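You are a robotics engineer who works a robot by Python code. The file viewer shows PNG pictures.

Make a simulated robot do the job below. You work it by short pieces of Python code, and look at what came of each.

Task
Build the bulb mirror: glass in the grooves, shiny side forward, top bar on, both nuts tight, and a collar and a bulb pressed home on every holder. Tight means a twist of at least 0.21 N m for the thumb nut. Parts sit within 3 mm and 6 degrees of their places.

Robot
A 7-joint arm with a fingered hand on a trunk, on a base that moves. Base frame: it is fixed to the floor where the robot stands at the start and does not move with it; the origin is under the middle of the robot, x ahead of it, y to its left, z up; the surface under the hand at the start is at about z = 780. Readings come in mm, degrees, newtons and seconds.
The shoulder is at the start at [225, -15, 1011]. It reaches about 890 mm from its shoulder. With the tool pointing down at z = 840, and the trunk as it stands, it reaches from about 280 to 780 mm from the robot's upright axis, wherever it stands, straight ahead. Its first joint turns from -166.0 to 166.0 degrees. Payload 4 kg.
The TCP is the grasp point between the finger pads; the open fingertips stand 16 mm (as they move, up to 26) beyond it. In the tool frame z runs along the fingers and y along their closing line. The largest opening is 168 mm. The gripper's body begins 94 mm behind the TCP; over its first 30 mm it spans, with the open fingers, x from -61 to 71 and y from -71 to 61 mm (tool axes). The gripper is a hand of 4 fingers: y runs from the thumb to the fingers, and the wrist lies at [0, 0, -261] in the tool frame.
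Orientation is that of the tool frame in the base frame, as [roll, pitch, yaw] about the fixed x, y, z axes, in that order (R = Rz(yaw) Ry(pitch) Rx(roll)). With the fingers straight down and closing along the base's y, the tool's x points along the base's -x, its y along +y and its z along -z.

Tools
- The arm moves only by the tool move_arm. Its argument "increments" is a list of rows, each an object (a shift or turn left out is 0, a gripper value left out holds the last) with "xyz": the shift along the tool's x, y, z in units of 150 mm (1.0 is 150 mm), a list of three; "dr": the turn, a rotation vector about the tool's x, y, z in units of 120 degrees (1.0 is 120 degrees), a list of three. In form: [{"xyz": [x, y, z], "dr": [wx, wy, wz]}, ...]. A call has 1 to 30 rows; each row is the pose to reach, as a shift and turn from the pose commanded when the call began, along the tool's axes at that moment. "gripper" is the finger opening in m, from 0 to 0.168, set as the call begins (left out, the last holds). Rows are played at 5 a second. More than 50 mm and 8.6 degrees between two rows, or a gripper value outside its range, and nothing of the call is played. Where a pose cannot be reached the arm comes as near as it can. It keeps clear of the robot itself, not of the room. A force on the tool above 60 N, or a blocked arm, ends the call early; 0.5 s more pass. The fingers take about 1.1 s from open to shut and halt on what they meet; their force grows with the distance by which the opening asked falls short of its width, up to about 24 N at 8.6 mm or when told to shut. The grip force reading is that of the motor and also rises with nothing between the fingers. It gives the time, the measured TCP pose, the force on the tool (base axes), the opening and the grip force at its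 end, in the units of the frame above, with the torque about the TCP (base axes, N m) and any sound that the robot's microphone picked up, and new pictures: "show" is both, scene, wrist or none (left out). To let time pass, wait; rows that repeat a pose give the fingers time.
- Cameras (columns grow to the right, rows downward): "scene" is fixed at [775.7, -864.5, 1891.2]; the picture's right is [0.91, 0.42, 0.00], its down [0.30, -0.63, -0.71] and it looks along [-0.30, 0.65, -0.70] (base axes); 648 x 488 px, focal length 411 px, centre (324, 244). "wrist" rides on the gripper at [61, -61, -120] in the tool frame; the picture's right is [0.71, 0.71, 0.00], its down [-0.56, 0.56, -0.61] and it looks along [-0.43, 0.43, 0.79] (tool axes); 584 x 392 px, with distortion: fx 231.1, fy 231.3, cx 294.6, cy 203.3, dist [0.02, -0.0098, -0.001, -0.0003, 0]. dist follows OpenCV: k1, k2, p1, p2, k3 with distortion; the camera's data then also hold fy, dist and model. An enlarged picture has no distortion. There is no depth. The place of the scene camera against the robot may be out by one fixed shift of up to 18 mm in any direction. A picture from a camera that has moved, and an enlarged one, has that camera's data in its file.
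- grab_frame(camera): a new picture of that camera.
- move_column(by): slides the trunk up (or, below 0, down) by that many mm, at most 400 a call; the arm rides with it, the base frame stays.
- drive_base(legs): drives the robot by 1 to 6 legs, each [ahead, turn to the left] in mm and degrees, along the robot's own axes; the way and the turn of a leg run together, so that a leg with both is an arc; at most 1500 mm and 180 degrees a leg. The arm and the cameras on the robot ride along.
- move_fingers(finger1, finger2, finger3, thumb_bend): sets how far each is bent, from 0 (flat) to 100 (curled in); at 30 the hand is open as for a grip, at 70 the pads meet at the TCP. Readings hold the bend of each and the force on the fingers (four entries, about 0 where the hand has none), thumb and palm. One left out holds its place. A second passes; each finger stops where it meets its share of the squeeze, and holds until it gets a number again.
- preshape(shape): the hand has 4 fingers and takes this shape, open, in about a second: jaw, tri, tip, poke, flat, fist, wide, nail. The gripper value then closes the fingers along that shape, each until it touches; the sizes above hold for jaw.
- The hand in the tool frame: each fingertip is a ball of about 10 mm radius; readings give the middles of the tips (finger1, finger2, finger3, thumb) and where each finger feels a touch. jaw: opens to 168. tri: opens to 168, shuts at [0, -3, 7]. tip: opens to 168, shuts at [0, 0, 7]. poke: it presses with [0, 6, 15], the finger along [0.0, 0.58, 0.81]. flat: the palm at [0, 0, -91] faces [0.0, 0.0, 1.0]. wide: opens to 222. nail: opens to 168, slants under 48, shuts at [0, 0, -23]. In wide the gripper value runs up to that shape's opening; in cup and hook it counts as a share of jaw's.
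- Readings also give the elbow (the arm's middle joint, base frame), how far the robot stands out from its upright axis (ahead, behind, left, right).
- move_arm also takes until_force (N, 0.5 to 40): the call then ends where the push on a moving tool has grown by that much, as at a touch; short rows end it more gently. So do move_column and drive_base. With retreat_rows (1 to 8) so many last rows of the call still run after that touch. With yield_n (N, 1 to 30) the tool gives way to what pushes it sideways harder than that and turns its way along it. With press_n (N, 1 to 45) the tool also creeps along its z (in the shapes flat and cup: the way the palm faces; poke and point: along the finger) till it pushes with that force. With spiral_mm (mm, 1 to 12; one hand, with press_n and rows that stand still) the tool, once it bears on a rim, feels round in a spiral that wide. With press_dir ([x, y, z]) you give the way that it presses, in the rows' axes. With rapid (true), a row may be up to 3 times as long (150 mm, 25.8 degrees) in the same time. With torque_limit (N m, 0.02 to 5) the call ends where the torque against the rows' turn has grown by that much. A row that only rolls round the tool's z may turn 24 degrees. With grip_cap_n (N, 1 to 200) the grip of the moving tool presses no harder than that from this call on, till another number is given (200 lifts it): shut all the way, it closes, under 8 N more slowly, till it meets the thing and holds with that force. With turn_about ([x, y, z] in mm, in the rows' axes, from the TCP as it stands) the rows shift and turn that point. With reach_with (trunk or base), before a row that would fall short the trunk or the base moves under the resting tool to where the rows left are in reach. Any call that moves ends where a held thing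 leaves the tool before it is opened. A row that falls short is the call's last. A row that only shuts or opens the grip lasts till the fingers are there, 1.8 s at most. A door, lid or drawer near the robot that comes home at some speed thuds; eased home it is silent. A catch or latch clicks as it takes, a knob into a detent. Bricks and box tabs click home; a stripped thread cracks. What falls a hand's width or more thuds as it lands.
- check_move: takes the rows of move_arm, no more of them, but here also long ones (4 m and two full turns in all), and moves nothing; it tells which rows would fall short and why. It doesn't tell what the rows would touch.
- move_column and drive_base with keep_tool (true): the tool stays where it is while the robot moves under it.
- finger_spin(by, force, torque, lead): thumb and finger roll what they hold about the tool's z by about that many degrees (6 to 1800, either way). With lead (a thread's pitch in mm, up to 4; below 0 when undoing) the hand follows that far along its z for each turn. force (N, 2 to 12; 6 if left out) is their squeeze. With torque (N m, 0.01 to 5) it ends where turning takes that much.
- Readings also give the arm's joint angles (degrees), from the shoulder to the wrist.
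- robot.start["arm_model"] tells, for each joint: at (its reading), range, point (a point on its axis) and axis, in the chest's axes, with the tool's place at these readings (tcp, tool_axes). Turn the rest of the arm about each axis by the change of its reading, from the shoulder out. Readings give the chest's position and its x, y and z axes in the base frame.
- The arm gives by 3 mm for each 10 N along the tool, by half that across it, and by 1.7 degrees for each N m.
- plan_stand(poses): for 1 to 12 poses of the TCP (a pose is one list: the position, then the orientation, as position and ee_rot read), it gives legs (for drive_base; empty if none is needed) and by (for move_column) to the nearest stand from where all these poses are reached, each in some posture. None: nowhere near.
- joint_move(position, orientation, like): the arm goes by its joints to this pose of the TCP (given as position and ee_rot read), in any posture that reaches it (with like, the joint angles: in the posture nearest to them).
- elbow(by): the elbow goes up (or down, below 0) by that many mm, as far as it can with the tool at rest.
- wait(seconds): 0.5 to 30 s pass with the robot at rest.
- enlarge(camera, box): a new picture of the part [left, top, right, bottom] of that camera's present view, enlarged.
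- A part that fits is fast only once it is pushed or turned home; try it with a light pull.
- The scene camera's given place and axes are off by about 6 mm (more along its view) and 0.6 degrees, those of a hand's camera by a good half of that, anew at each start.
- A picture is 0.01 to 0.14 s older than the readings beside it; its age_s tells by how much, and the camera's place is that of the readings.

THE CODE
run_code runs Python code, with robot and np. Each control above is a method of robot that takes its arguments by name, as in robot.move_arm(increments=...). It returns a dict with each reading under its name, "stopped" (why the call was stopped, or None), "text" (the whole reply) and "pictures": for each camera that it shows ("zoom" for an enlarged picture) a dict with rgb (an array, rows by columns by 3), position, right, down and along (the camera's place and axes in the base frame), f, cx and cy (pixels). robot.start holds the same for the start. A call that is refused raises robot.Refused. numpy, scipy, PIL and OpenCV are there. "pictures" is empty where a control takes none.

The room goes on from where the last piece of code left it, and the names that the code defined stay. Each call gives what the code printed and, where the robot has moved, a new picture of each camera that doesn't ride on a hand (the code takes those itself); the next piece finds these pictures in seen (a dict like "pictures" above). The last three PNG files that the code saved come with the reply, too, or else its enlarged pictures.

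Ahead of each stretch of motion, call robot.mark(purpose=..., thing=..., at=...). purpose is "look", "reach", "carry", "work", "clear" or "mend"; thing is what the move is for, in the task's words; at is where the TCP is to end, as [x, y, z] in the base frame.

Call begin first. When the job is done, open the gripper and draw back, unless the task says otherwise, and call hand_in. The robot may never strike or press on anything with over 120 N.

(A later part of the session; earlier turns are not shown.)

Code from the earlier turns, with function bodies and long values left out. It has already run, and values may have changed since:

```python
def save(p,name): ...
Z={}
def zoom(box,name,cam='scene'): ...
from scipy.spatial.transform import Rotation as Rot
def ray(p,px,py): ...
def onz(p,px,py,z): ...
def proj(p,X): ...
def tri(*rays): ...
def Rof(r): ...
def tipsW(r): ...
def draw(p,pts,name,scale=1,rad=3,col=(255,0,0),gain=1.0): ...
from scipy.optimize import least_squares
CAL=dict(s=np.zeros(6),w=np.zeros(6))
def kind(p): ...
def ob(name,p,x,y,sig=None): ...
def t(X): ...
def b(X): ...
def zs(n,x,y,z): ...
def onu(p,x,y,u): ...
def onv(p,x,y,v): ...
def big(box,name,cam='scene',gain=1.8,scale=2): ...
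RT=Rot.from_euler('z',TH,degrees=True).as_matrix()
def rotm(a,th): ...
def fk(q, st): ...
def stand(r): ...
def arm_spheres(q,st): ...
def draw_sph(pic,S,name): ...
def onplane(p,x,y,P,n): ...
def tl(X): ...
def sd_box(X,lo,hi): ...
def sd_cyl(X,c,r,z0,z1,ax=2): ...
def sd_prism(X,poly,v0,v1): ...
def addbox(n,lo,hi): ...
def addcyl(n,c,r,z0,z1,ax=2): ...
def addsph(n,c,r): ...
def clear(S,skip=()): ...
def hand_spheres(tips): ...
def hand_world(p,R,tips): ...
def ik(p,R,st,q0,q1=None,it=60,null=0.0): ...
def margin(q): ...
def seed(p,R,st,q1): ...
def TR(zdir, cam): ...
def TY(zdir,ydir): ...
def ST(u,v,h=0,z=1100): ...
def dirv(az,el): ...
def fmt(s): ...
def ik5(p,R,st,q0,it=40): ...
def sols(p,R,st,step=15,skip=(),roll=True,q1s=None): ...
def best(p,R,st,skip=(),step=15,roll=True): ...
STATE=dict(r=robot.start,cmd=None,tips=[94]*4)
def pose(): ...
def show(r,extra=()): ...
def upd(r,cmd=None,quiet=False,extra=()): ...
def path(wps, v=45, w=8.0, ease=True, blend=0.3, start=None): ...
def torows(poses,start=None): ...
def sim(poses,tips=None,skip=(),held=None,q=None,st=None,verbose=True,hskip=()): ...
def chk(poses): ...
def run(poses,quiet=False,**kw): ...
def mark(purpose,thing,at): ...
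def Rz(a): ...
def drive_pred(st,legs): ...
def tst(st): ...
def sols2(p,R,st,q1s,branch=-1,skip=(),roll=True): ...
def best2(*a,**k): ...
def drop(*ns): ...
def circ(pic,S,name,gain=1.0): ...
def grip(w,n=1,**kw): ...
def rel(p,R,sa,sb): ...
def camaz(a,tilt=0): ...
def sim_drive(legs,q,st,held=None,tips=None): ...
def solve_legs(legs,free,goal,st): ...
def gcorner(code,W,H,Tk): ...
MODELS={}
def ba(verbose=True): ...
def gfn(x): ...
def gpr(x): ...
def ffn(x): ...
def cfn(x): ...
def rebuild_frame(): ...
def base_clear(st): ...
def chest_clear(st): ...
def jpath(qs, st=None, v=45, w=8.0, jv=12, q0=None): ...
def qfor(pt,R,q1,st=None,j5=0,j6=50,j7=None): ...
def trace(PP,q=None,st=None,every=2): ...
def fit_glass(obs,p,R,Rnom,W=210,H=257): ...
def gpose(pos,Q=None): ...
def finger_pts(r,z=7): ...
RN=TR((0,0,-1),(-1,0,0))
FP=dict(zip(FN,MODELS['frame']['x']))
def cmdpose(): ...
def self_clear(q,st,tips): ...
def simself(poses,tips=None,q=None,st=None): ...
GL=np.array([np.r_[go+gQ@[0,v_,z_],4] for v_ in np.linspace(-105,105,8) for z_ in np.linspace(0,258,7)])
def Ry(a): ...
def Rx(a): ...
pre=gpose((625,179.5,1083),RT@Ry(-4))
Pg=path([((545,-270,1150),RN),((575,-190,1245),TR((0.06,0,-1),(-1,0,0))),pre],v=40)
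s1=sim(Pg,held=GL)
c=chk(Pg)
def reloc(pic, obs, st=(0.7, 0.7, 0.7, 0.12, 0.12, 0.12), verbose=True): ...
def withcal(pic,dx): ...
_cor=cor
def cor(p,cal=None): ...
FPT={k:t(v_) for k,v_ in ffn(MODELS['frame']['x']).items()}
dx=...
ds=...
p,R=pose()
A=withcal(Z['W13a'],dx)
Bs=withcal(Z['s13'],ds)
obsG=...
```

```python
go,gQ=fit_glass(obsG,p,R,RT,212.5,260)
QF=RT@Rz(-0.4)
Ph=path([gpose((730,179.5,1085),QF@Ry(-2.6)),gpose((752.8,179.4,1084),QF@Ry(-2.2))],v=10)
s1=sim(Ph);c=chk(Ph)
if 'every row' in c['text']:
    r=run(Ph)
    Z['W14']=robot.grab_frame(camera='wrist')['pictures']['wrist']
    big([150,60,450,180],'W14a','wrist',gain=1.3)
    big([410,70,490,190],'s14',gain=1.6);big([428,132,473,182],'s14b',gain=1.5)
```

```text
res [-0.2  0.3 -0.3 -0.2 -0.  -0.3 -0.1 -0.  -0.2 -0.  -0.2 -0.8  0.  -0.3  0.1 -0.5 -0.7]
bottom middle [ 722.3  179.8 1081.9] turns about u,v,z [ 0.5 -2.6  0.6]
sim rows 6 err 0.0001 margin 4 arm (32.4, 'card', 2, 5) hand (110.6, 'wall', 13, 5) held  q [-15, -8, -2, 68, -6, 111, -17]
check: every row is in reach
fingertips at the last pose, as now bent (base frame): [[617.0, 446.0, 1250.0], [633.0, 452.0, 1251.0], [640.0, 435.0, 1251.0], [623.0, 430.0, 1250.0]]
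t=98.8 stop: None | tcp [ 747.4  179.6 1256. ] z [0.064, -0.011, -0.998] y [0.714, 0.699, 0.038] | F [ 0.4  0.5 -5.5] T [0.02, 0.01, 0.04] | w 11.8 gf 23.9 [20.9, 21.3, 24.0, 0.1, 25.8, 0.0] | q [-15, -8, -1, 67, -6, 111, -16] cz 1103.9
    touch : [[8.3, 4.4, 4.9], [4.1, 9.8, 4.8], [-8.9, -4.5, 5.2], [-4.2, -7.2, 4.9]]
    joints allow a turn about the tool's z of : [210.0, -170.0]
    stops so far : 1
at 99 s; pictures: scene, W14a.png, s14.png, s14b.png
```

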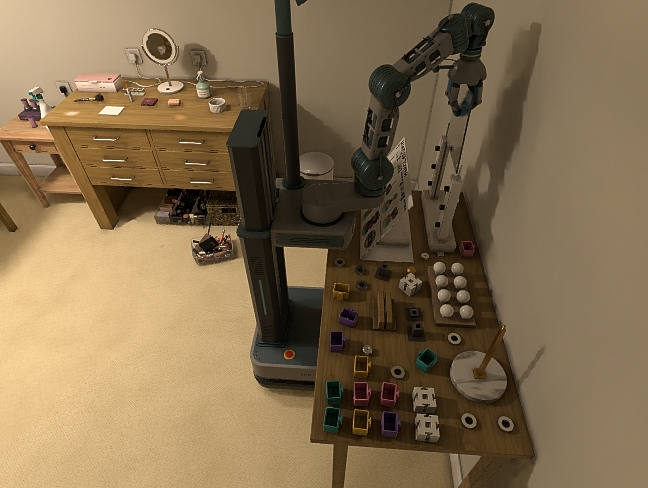

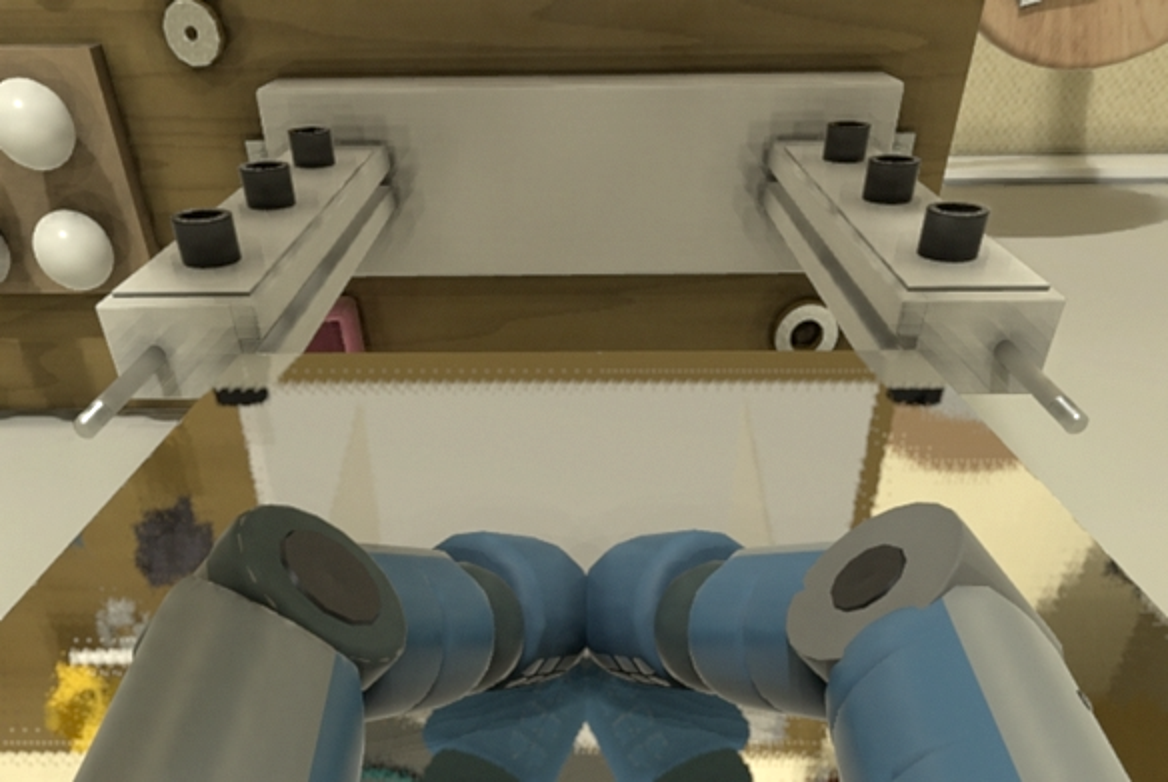

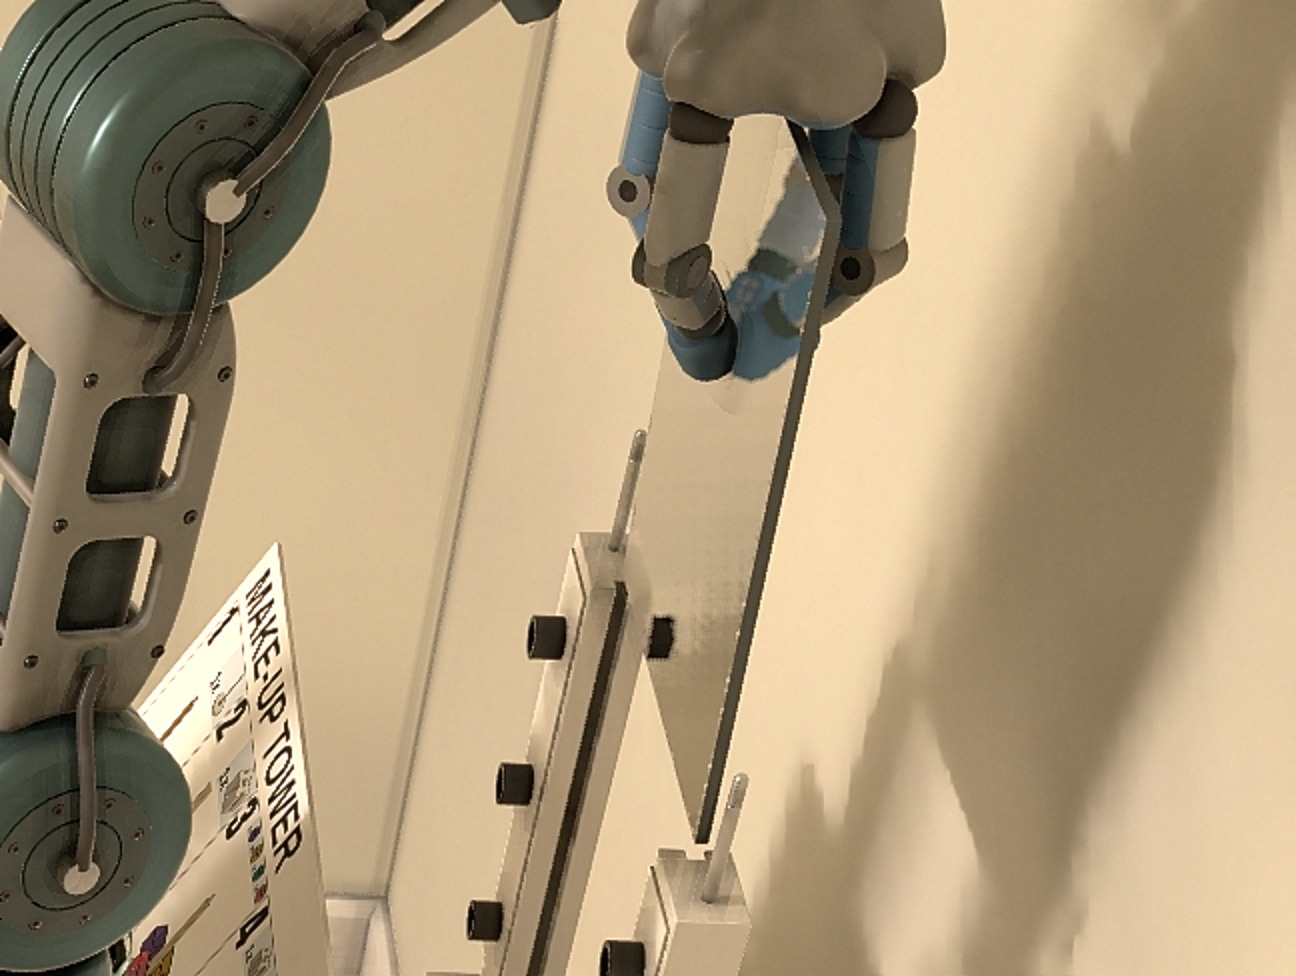

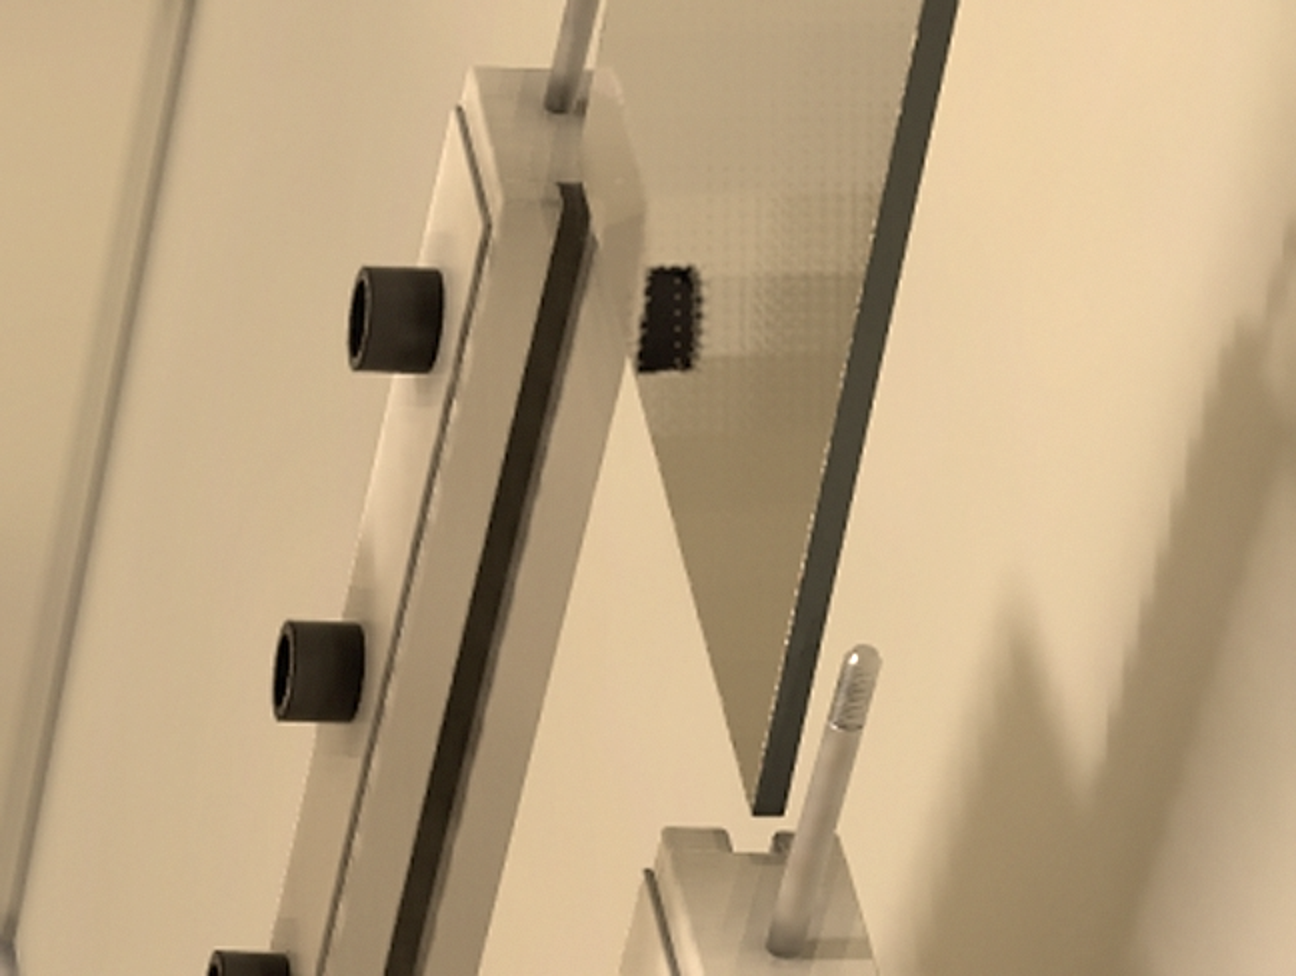

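```python
big([190,95,240,129],'W14r','wrist',gain=1.4);big([360,95,410,129],'W14l','wrist',gain=1.4)
p,R=pose()
dx=reloc(Z['W14a'],[(FPT[n],uv) for n,uv in dict(pRfo=(96,306),pLfo=(1065,297),hR3=(203,216),hL3=(956,209),hR2=(265,166),hL2=(893,160),hR1=(310,130),hL1=(847,125),stR=(86,425),stL=(1074,419),sfR=(157,355),sfL=(1003,350)).items()])
A=withcal(Z['W14a'],dx);Bs=withcal(Z['s14'],ds);Bb=withcal(Z['s14b'],ds)
go,gQ=fit_glass([('BOf',A,(242,352)),('BIf',A,(919,350)),('TOf',withcal(Z['W14'],dx),(6.3,339.2)),('BOf',Bb,(753,815)),('BOb',Bb,(782,816)),('BIf',Bb,(581,150)),('TOf',Bs,(828,218)),('TOb',Bs,(842,219))],p,R,RT,212.5,260)
for c_ in ('BOf','BOb','BIf','BIb'): print(c_,t(p+R@(go+gQ@gcorner(c_,212.5,260,5))))
print('groove R',[t(onz(cor(Bb),*q,1078.5)) for q in [(731,852),(775,853),(724,829),(775,832)]],'L',[t(onz(cor(Bb),*q,1078.5)) for q in [(557,183),(582,184),(560,200)]])
```

```text
reloc before [ 0.2 -0.5  1.4  0.4 -0.3 -0.9  1.6 -0.4 -0.1 -0.7  1.2 -0.4 -0.2 -0.6  1.2 -0.4 -0.1 -0.1  2.2  0.6  0.  -1.1  1.3 -0.8] 
      after [ 0.3  0.1 -0.2  0.6 -0.4 -0.2  0.2 -0.1 -0.3  0.   0.1 -0.  -0.4  0.2  0.2  0.   0.1  0.2  0.4  0.5  0.  -0.6 -0.1 -0.8] x [0.75, 0.79, -1.76, 0.07, -0.02, 0.1]
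res [-0.1  0.2 -0.2  0.1 -0.  -0.3 -0.2 -0.4 -0.1 -0.5 -0.3  0.   0.3 -0.2  0.5 -0.4  0.1]
bottom middle [ 754.2  179.9 1085.7] turns about u,v,z [ 0.  -2.3 -0.5]
BOf [ 750.7   73.7 1085.5]
BOb [ 755.7   73.6 1085.7]
BIf [ 752.6  286.1 1085.7]
BIb [ 757.6  286.1 1085.9]
groove R [array([ 748.8,   71.4, 1078.5]), array([ 756.1,   71.6, 1078.5]), array([ 748.6,   78. , 1078.5]), array([ 757. ,   77.7, 1078.5])] L [array([ 750.3,  286.5, 1078.5]), array([ 754.9,  286.5, 1078.5]), array([ 749.9,  280.4, 1078.5])]
at 99 s; pictures: W14r.png, W14l.png
```

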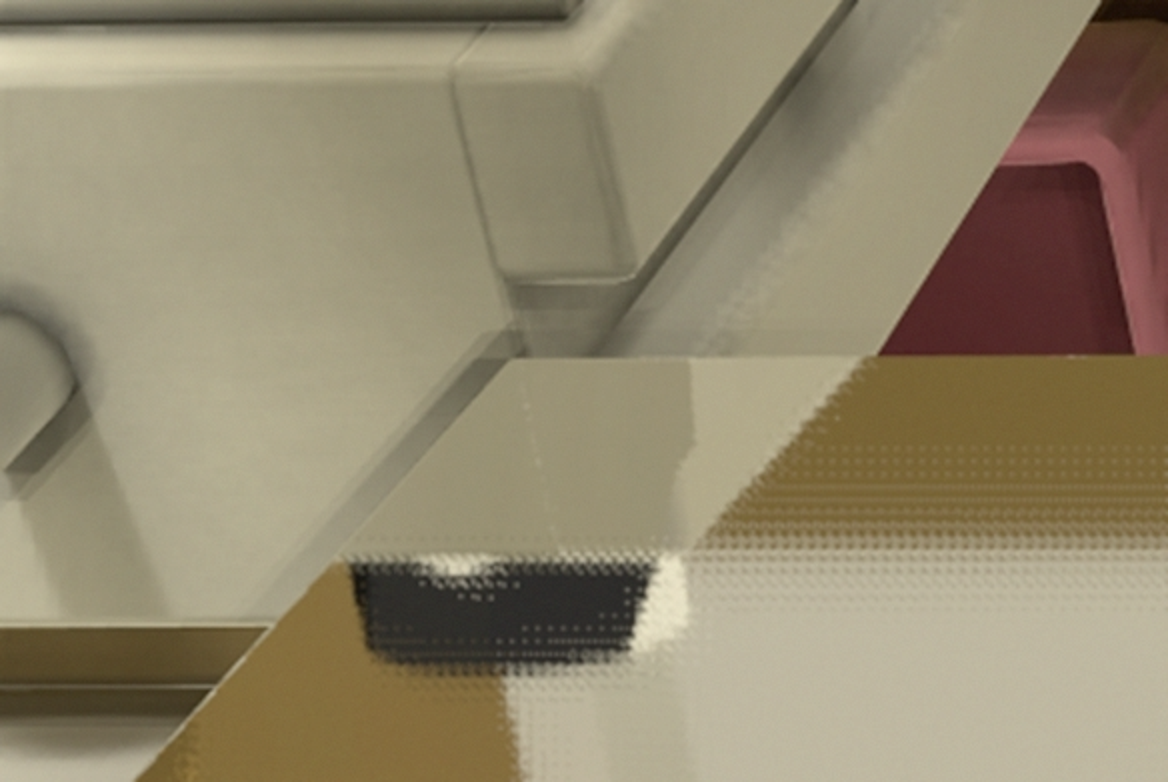

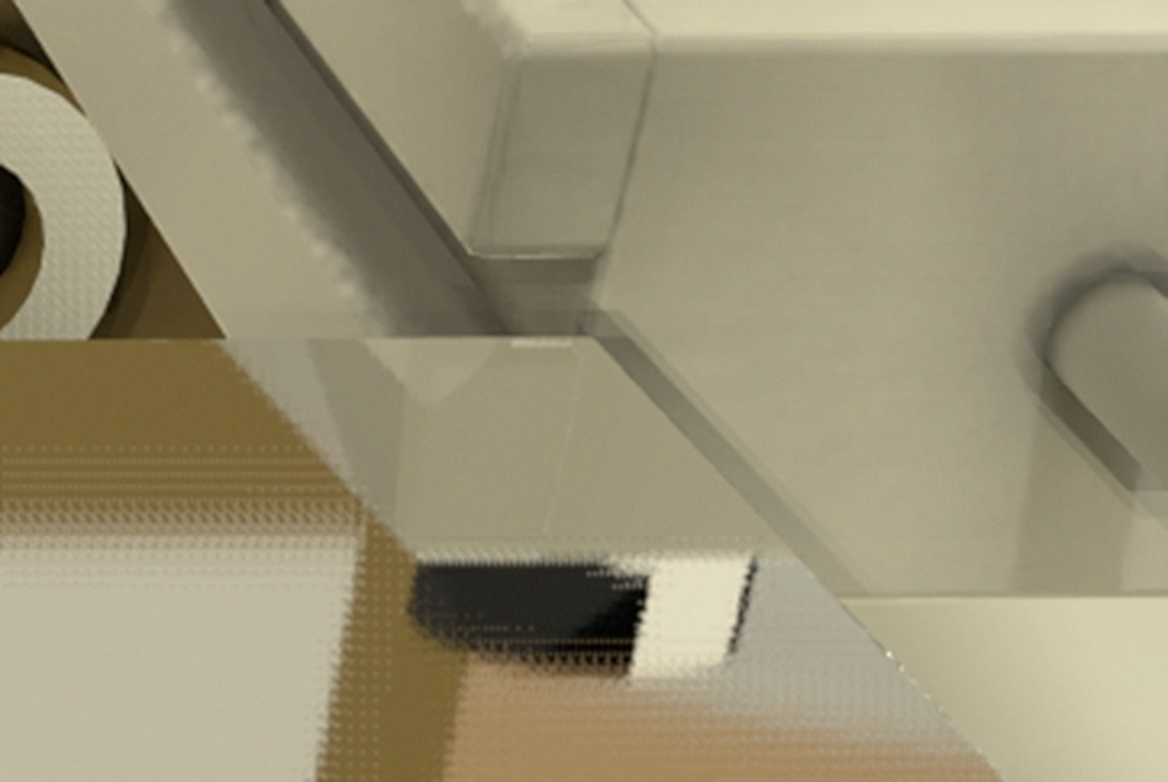

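```python
Ar=withcal(Z['W14r'],dx);Al=withcal(Z['W14l'],dx)
f=lambda P,q,z:t(onz(cor(P),*q,z))
print('R groove: bottom',f(Ar,(455,68),1078.5),f(Ar,(505,283),1078.5),'cheek edge',f(Ar,(636,279),1078.5),'glass',f(Ar,(509,358),1085.7))
print('L groove: bottom',f(Al,(656,45),1078.5),f(Al,(603,256),1078.5),'cheek edge',f(Al,(468,253),1078.5),'glass',f(Al,(592,336),1085.7))
print('post faces',f(Ar,(300,72),1078.5),f(Ar,(150,625),1078.5),f(Al,(900,48),1078.5),f(Al,(1000,596),1078.5))
```

```text
R groove: bottom [ 738.5   71.5 1078.5] [ 749.6   71.3 1078.5] cheek edge [ 749.5   78.5 1078.5] glass [ 751.1   73.2 1085.7]
L groove: bottom [ 740.2  288.1 1078.5] [ 750.9  287.9 1078.5] cheek edge [ 750.7  280.6 1078.5] glass [ 752.6  285.7 1085.7]
post faces [ 738.6   63.2 1078.5] [ 768.2   46.4 1078.5] [ 740.5  300.8 1078.5] [ 769.8  314.4 1078.5]
at 99 s; pictures: none, as the robot has not moved
```

```python
p,R=pose();pt=t(p)
zc=R[:,2];ax=np.cross(zc,[0,0,-1]);Rv=Rot.from_rotvec(ax/np.linalg.norm(ax)*np.arcsin(np.linalg.norm(ax))).as_matrix()@R
Rv=RT@Rx(-0.6)@RT.T@Rv
print(t(Rv[:,2]),np.degrees(Rot.from_matrix(RT.T@Rv@gQ).as_rotvec()))
Pi=path([(pt+[-0.7,0,-3],R),(pt+[-0.7,0,-15],R),((753.2,pt[1],1212),Rv),((753.2,pt[1],1190),Rv)],v=5,ease=False)
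sim(Pi)
r=run(Pi,until_force=5)
big([428,132,473,182],'s14b',gain=1.5);big([150,60,450,180],'W14a','wrist',gain=1.3)
```

```text
[ 0. -0. -1.] [ 0.   1.4 -0.5]
sim rows 14 err 0.0002 margin 5 arm (31.5, 'card', 2, 11) hand (99.5, 'wall', 13, 10) held  q [-13, -9, -3, 83, -3, 100, -19]
t=102.1 stop: None | tcp [ 751.6  179.1 1188.9] z [-0.0, -0.007, -1.0] y [0.714, 0.7, -0.005] | F [-0.5  0.9 -4.2] T [0.02, -0.03, 0.04] | w 11.7 gf 24.2 [22.3, 23.0, 25.2, 0.1, 26.7, 0.1] | q [-13, -10, -4, 84, -3, 100, -19] cz 1103.9
    touch : [[7.2, 4.0, 4.9], [3.9, 8.5, 4.5], [-8.7, -4.1, 4.5], [-4.0, -7.9, 5.4]]
    joints allow a turn about the tool's z of : [210.0, -160.0]
    stops so far : 1
at 102 s; pictures: scene, s14b.png, W14a.png
```

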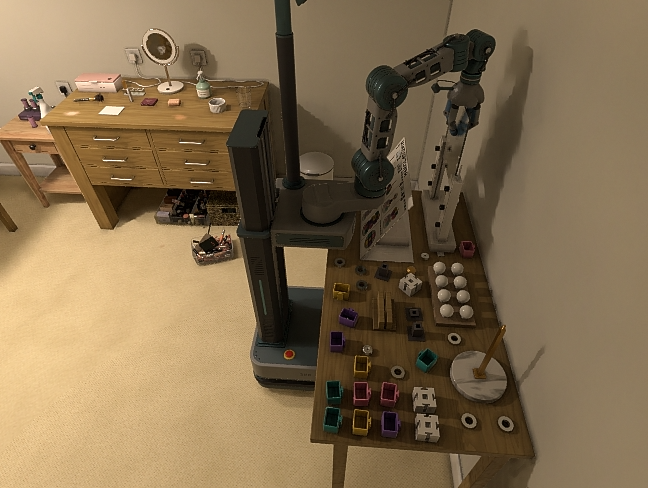

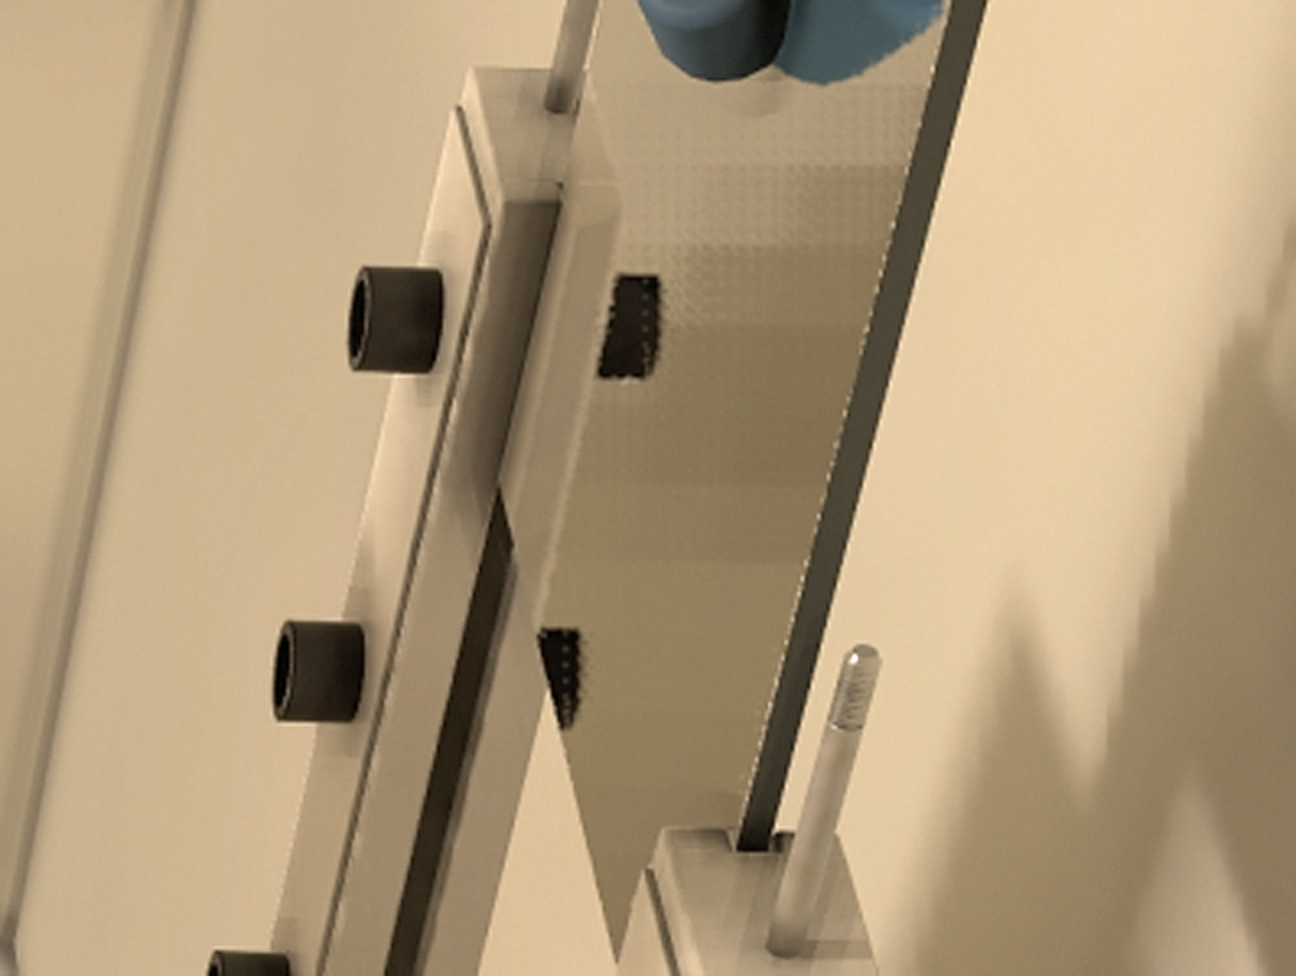

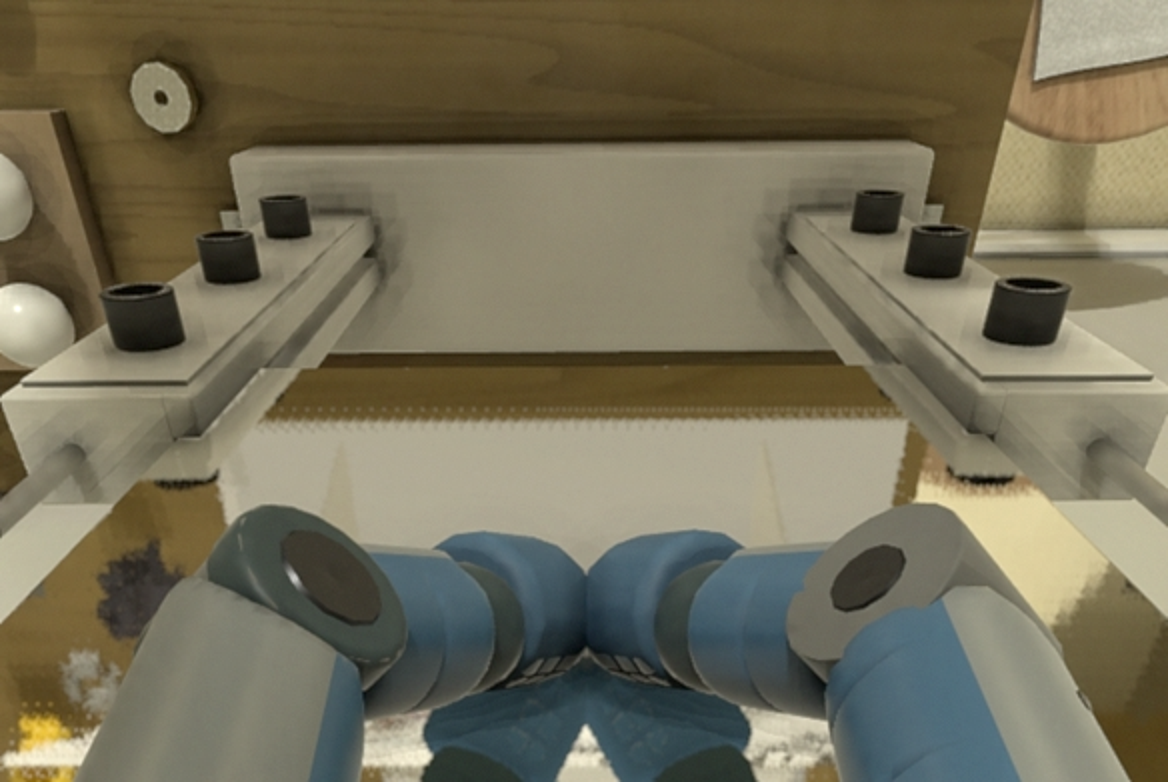

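```python
p,R=pose();pt=t(p)
Pi=path([((752.5,179.3,1020),R)],v=22)
s1=sim(Pi);sim(path([((752.5,179.3,982),R)],start=Pi[-1]),q=s1['q'])
r=run(Pi)
if not r['stopped'] and r['wrist_force'][2]<0:
    p,R=pose();r=run(path([(np.r_[t(p)[:2],982],R)],v=5,ease=False),until_force=6)
p,R=pose();print('glass bottom',t(p+R@go))
big([420,120,490,250],'s15',gain=1.6);big([100,60,500,260],'W15a','wrist',gain=1.3)
```

```text
sim rows 10 err 0.0002 margin 17 arm (28.2, 'card', 2, 2) hand (54.3, 'postR', 23, 7) held  q [65, -97, 50, 40, -62, 90, 49]
sim rows 3 err 0.0000 margin 20 arm (55.6, 'studR', 18, 2) hand (54.4, 'postR', 23, 0) held  q [71, -102, 59, 31, -64, 90, 51]
t=104.9 stop: None | tcp [ 752.5  180.4 1019.7] z [-0.004, -0.011, -1.0] y [0.716, 0.698, -0.01] | F [ 3.7 -0.8 -4.1] T [-0.02, -0.03, 0.02] | w 11.7 gf 24.0 [23.3, 24.4, 27.7, 0.1, 26.7, 0.0] | q [59, -91, 48, 42, -71, 90, 58] cz 1097.6
    touch : [[7.9, 4.6, 4.9], [4.1, 7.0, 4.1], [-9.0, -4.6, 4.6], [-4.0, -7.3, 5.0]]
    joints allow a turn about the tool's z of : [250.0, -240.0]
    stops so far : 1
t=107.1 stop: stopped in row 8: the force on the tool changed by as much as was asked; the commanded pose now lies on the row's line, as far along as the tool got | tcp [752.6 178.6 988.7] z [-0.004, -0.009, -1.0] y [0.716, 0.698, -0.009] | F [ 3.   0.8 -3.6] T [0.02, -0.07, -0.02] | w 11.8 gf 24.2 [24.2, 25.9, 29.3, 0.1, 28.8, 0.0] | q [66, -97, 55, 36, -70, 90, 57] cz 1093.9
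    touch : [[8.0, 4.0, 4.6], [4.1, 8.2, 5.4], [-8.8, -3.7, 5.4], [-4.1, -7.4, 4.9]]
    joints allow a turn about the tool's z of : [250.0, -240.0]
    stops so far : 1
    stopped in row 8 : the force on the tool changed by as much as was asked; the commanded pose now lies on the row's line, as far along as the tool got
glass bottom [747.8 179.3 818.3]
at 107 s; pictures: scene, s15.png, W15a.png
```

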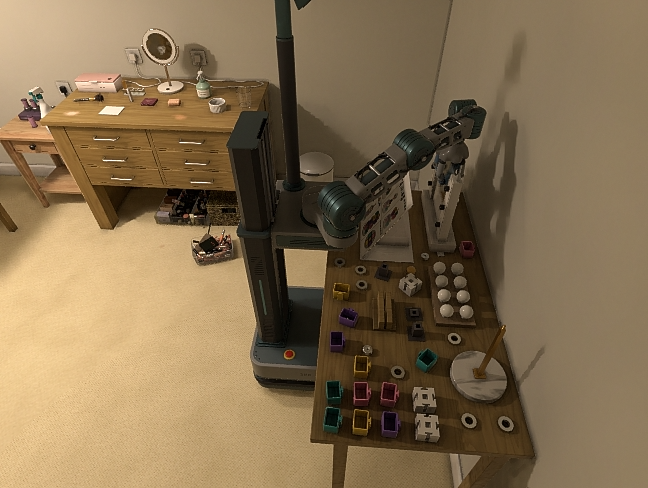

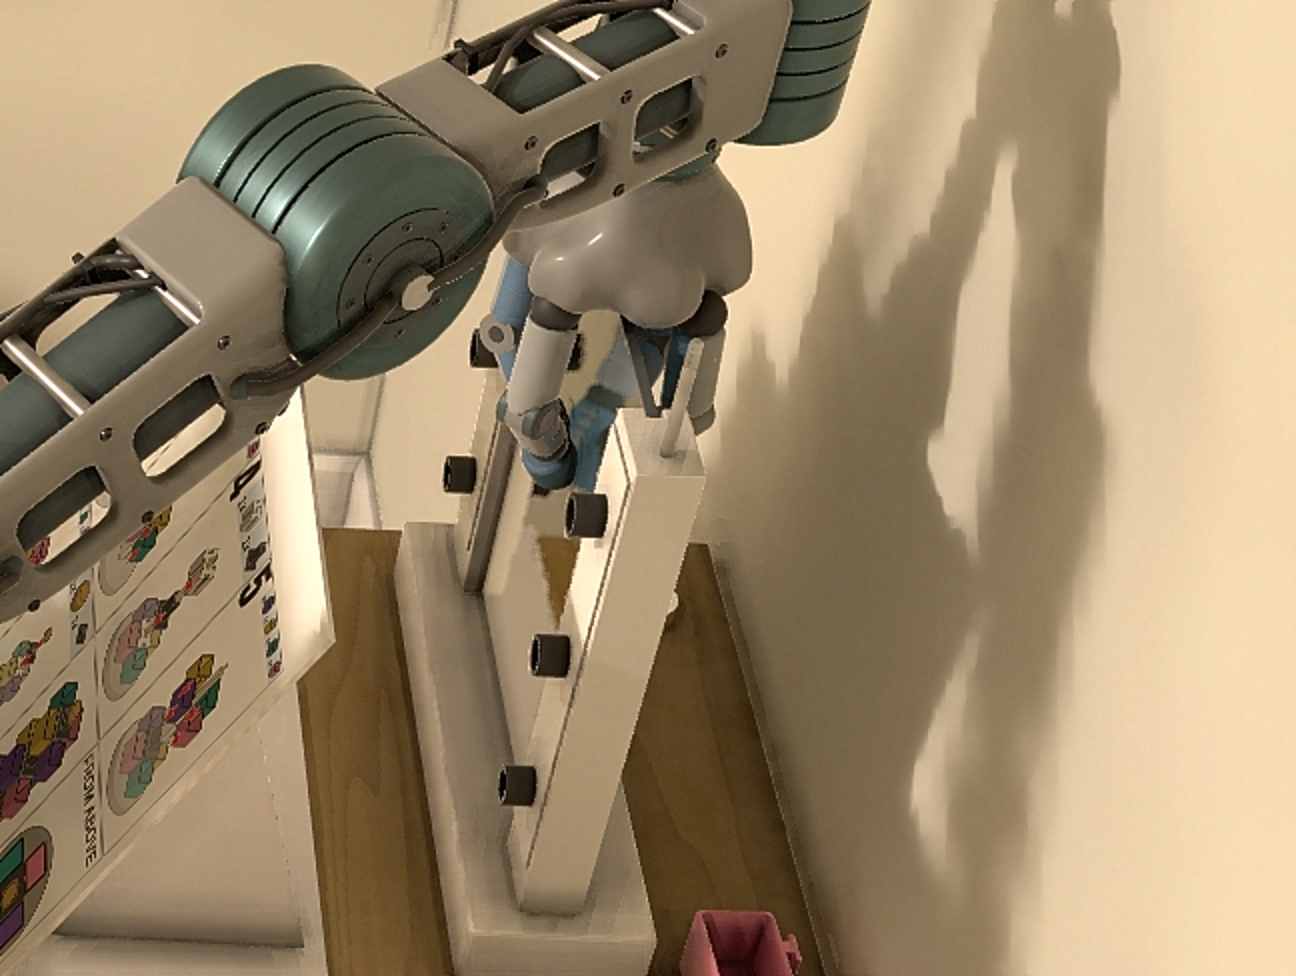

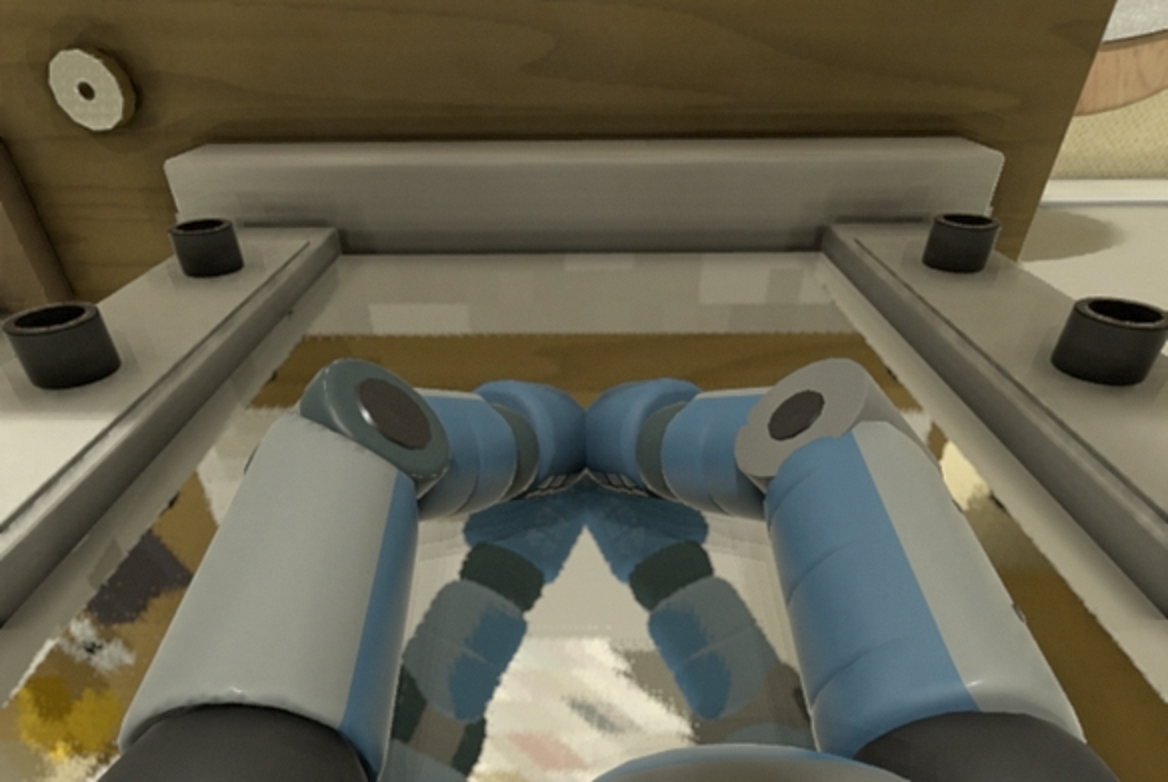

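```python
addbox('glass',(750,73,818),(757,287,1079))
p,R=pose();pt=t(p)
Pj=path([(pt+[0,0,112],R)],v=30)
s1=sim(Pj,[27]*4,hskip=['glass']);trace(Pj,every=1)
stB=drive_pred(stand(STATE['r']),[[-105,0]])[-1];print(tst(stB))
for cam in ((1,0,0),(-1,0,0)):
    RB=TR((0,0,-1),cam)
    print(cam,clear(hand_world(b([403,188,824]),RB,[38]*4),['bar','table'])[:2])
    for q,m,c_ in sols(b([403,188,824]),RB,stB): print('  ',np.round(q),round(m),c_,self_clear(q,stB,[38]*4))
    print(' place',fmt(best(b([753.5,179.5,1190]),TR((0,0,-1),(-cam[0],0,0)),stB)))
```

```text
sim rows 6 err 0.0001 margin 15 arm (47.1, 'card', 2, 5) hand (49.4, 'postR', 23, 0) held  q [33, -64, 21, 69, -55, 90, 41]
0 [ 753.  179. 1001.] [ 64. -95.  52.  38. -69.  90.  56.] tilt 1
1 [ 753.  179. 1022.] [ 60. -91.  47.  44. -67.  90.  54.] tilt 1
2 [ 753.  179. 1049.] [ 53. -85.  39.  51. -64.  90.  51.] tilt 1
3 [ 753.  179. 1075.] [ 45. -76.  31.  60. -60.  90.  47.] tilt 1
4 [ 753.  179. 1093.] [ 38. -68.  24.  66. -57.  90.  44.] tilt 1
5 [ 753.  179. 1101.] [ 33. -64.  21.  69. -55.  90.  41.] tilt 1
[ 152.2   27.    -0.  1093.9]
(1, 0, 0) [(28.7, 'card', 7), (33.3, 'cbase', 7)]
   [-105.  105.   14.  145.    0.   21.  135.] 2 (125.1, 'card', 23) 17
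   [  30. -109.   16.  142.   -0.   22. -146.] 5 (125.1, 'card', 23) 17
   [  45. -120.   21.  132.   -0.   26. -150.] 15 (125.1, 'card', 23) 17
   [  60. -131.   26.  124.   -0.   30. -154.] 4 (125.1, 'card', 23) 17
 place [-15, -1, 24, 46, 0, 110, -29] m5 (99.4, 'wall')
(-1, 0, 0) [(28.7, 'card', 17), (33.3, 'cbase', 17)]
   [-105.  105.   14.  145.    0.   21.  -45.] 2 (125.1, 'card', 23) -3
   [  30. -109.   16.  142.   -0.   22.   34.] 5 (125.1, 'card', 23) -3
   [  45. -120.   21.  132.   -0.   26.   30.] 15 (125.1, 'card', 23) -3
   [  60. -131.   26.  124.   -0.   30.   26.] 4 (125.1, 'card', 23) -3
 place [-15, -1, 24, 46, 0, 110, 151] m5 (99.4, 'wall')
at 107 s; pictures: none, as the robot has not moved
```

```python
mark('clear','glass',pt+[0,0,112])
r=grip(0.040);STATE['tips']=[29]*4
r=run(Pj)
big([420,120,490,250],'s15',gain=1.6)
if not r['stopped']:
    mark('reach','top bar',(403,188,824))
    r=upd(robot.drive_base(legs=[[-97,0]]));print(tst(stand(r)))
    RB=TR((0,0,-1),(1,0,0));stN=stand(r)
    qT=qfor((420,190,1060),RB,48);print(qT)
    q0=np.array(r['joint angles'])
    for s_ in np.linspace(0,1,9):
        q=q0+(qT-q0)*s_;S,p_,R_=arm_spheres(q,stN);print(t(p_).round(),clear(S)[0],clear(hand_world(p_,R_,[38]*4))[0],self_clear(q,stN,[38]*4))
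    big([325,175,385,250],'bar0',gain=1.8)
```

```text
t=108.4 stop: None | tcp [751.6 179.2 990.1] z [-0.003, -0.01, -1.0] y [0.714, 0.7, -0.009] | F [-1.1 -0.5 -0.1] T [-0.01, 0.0, -0.01] | w 41.5 gf 0.1 [0.0, 0.2, 0.0, 0.1, 0.0, 0.1] | q [66, -97, 55, 36, -70, 90, 57] cz 1094.0
    mean force : [1.19, 0.43, -0.23]
    joints allow a turn about the tool's z of : [250.0, -240.0]
    stops so far : 1
    fingertips [[29.3, 0.6, 7.1], [0.8, 29.9, 7.4], [-29.8, 0.3, 5.8], [-0.1, -30.5, 6.6]]
t=110.0 stop: None | tcp [ 752.3  178.3 1100.3] z [-0.004, -0.009, -1.0] y [0.714, 0.7, -0.009] | F [ 0.2 -0.3  0.3] T [0.02, 0.0, -0.02] | w 41.5 gf 0.0 [0.0, 0.0, 0.0, 0.0, 0.1, 0.1] | q [34, -64, 21, 69, -54, 90, 40] cz 1094.0
    joints allow a turn about the tool's z of : [250.0, -230.0]
    stops so far : 1
t=111.5 stop: None | tcp [ 654.3  177.5 1100.8] z [-0.004, -0.011, -1.0] y [0.714, 0.7, -0.01] | F [ 0.8 -0.4  0.3] T [0.0, 0.01, 0.02] | w 41.5 gf 0.1 [0.1, 0.0, 0.0, 0.0, 0.0, 0.0] | q [34, -64, 21, 69, -54, 90, 40] cz 1095.2
    stops so far : 1
[ 158.    26.4   -0.  1095.2]
[  48.  -120.4   -4.5  109.4   -0.    75.1 -152.6]
[ 654.  177. 1102.] (133.7, 'card', 2) (45.2, 'card', 7) 153
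[ 620.  196. 1100.] (136.7, 'card', 2) (40.2, 'card', 37) 141
[ 587.  209. 1097.] (139.4, 'bar', 1) (38.9, 'card', 27) 138
[ 554.  217. 1093.] (140.8, 'bar', 1) (35.8, 'card', 27) 143
[ 522.  220. 1089.] (142.3, 'bar', 1) (59.7, 'card', 37) 160
[ 492.  219. 1083.] (143.7, 'bar', 1) (73.9, 'card', 35) 182
[ 465.  213. 1076.] (145.2, 'bar', 1) (89.2, 'card', 34) 156
[ 441.  203. 1068.] (144.4, 'y1', 2) (109.2, 'card', 33) 137
[ 420.  190. 1060.] (143.8, 'y1', 2) (133.6, 'card', 7) 123
at 112 s; pictures: scene, s15.png, bar0.png
```

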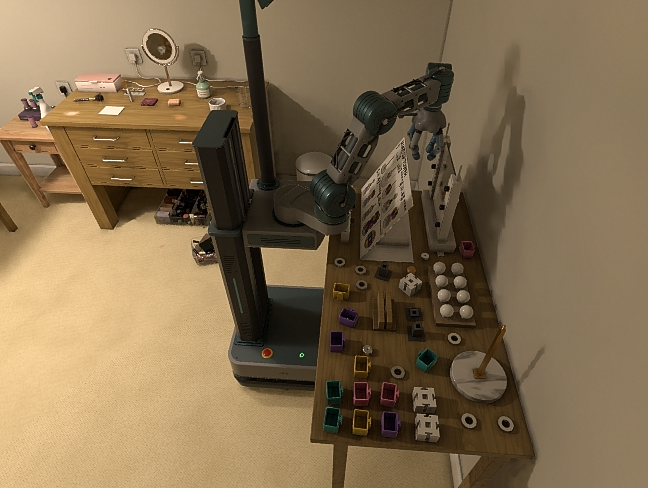

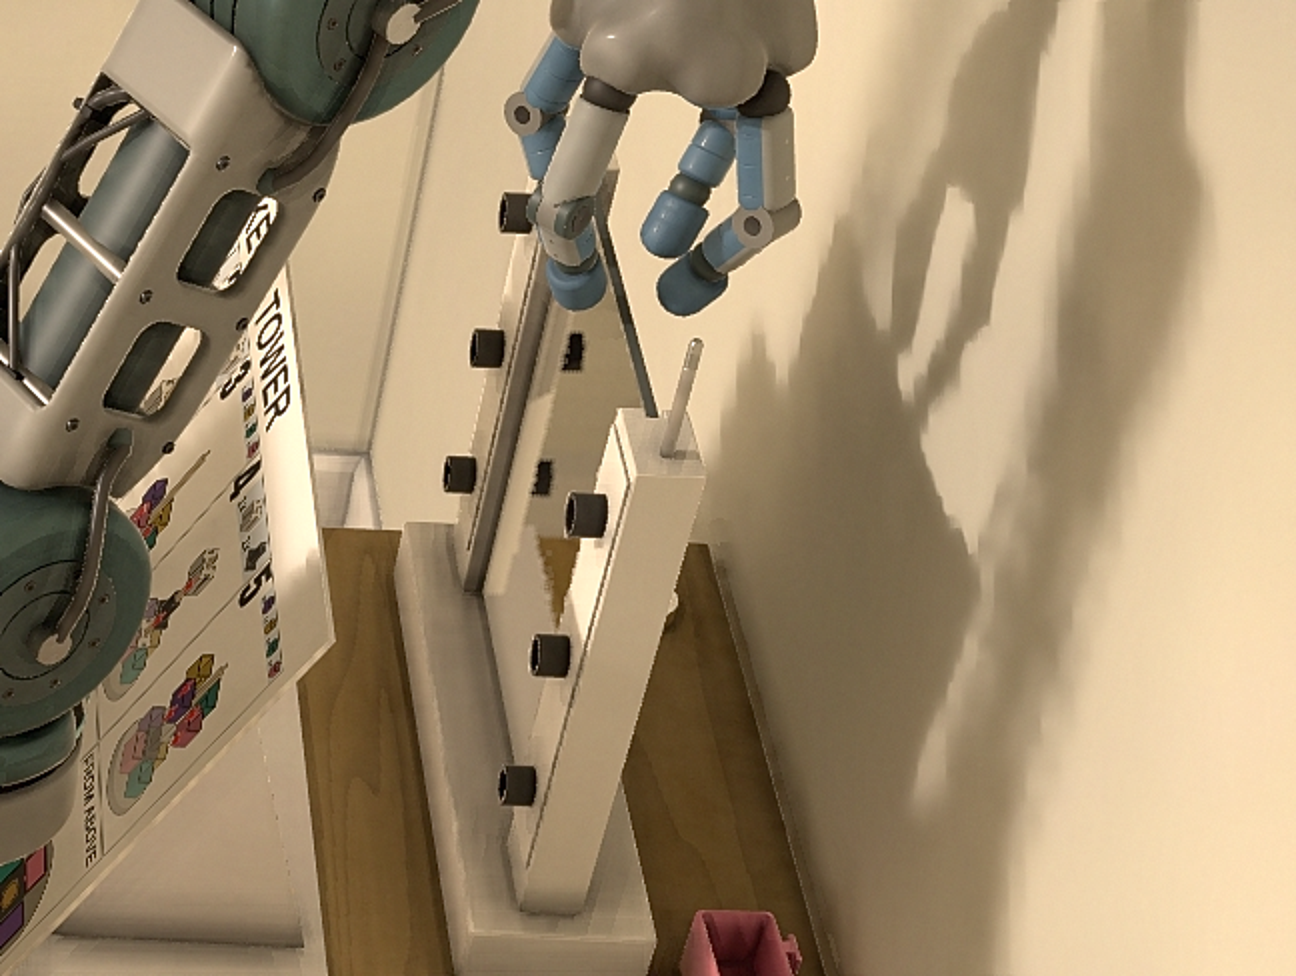

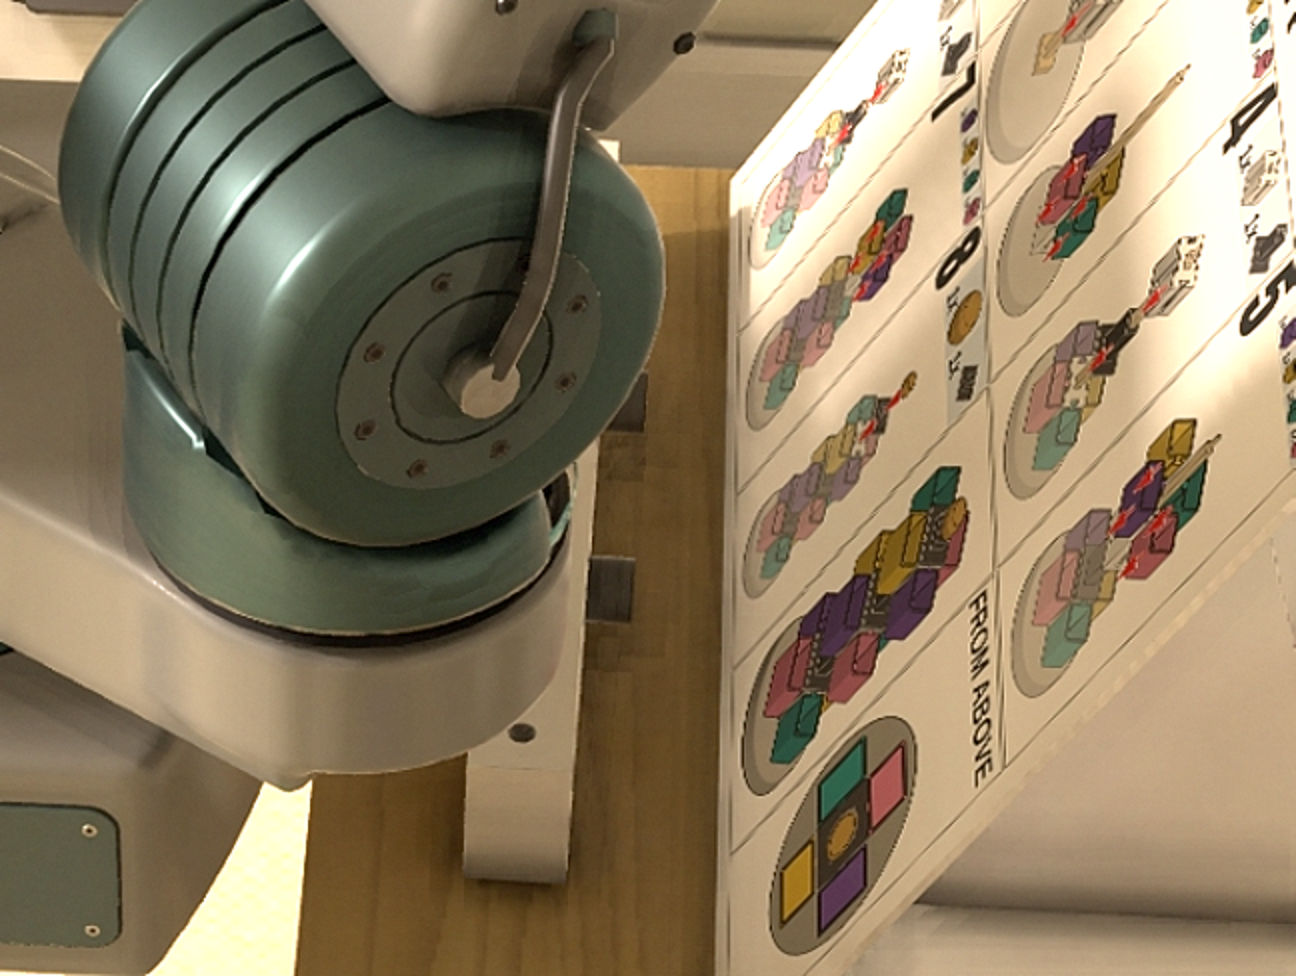

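```python
def jmove(pt,R,like):
    e=Rot.from_matrix(R).as_euler('xyz',degrees=True)
    return upd(robot.joint_move(position=[float(x) for x in b(pt)],orientation=[float(x) for x in e],like=[float(x) for x in like]))
r=jmove((420,190,1060),RB,qT)
Pk=path([((404,189,900),RB)],v=40);s1=sim(Pk,[38]*4);simself(Pk,[38]*4);c=chk(Pk+path([((403,188,824),RB)],start=Pk[-1]))
if 'every row' in c['text'] and abs(r['joint angles'][4])<8:
    r=run(Pk,gripper=0.060);STATE['tips']=[39]*4
    Z['W16']=robot.grab_frame(camera='wrist')['pictures']['wrist'];draw(Z['W16'],[],'W16',scale=2,gain=1.3)
```

```text
t=115.4 stop: None | tcp [ 420.7  189.5 1060.6] z [-0.001, 0.001, -1.0] y [-0.703, -0.711, -0.0] | F [ 0.6 -0.2 -0.2] T [0.02, 0.01, 0.0] | w 41.5 gf 0.0 [0.1, 0.0, 0.0, 0.1, 0.0, 0.0] | q [47, -120, -5, 110, 0, 75, -153] cz 1095.7
    stops so far : 1
sim rows 6 err 0.0000 margin 11 arm (143.9, 'y1', 2, 3) hand (58.0, 'bar', 7, 5) held  q [49, -124, 10, 128, 0, 42, -150]
self clearance 14 at row 5
check: every row is in reach
fingertips at the last pose, as now bent (base frame): [[333.0, 311.0, 816.0], [293.0, 295.0, 816.0], [278.0, 335.0, 817.0], [318.0, 350.0, 817.0]]
t=117.2 stop: None | tcp [403.9 188.9 900.4] z [0.001, 0.001, -1.0] y [-0.711, -0.703, -0.002] | F [-0.5 -0.7  0.7] T [0.01, 0.02, 0.01] | w 61.1 gf 0.0 [0.0, 0.0, 0.0, 0.0, 0.0, 0.1] | q [37, -115, 4, 136, 0, 41, -146] cz 1095.3
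    joints allow a turn about the tool's z of : [10.0, -10.0]
    stops so far : 1
at 117 s; pictures: scene, W16.png
```

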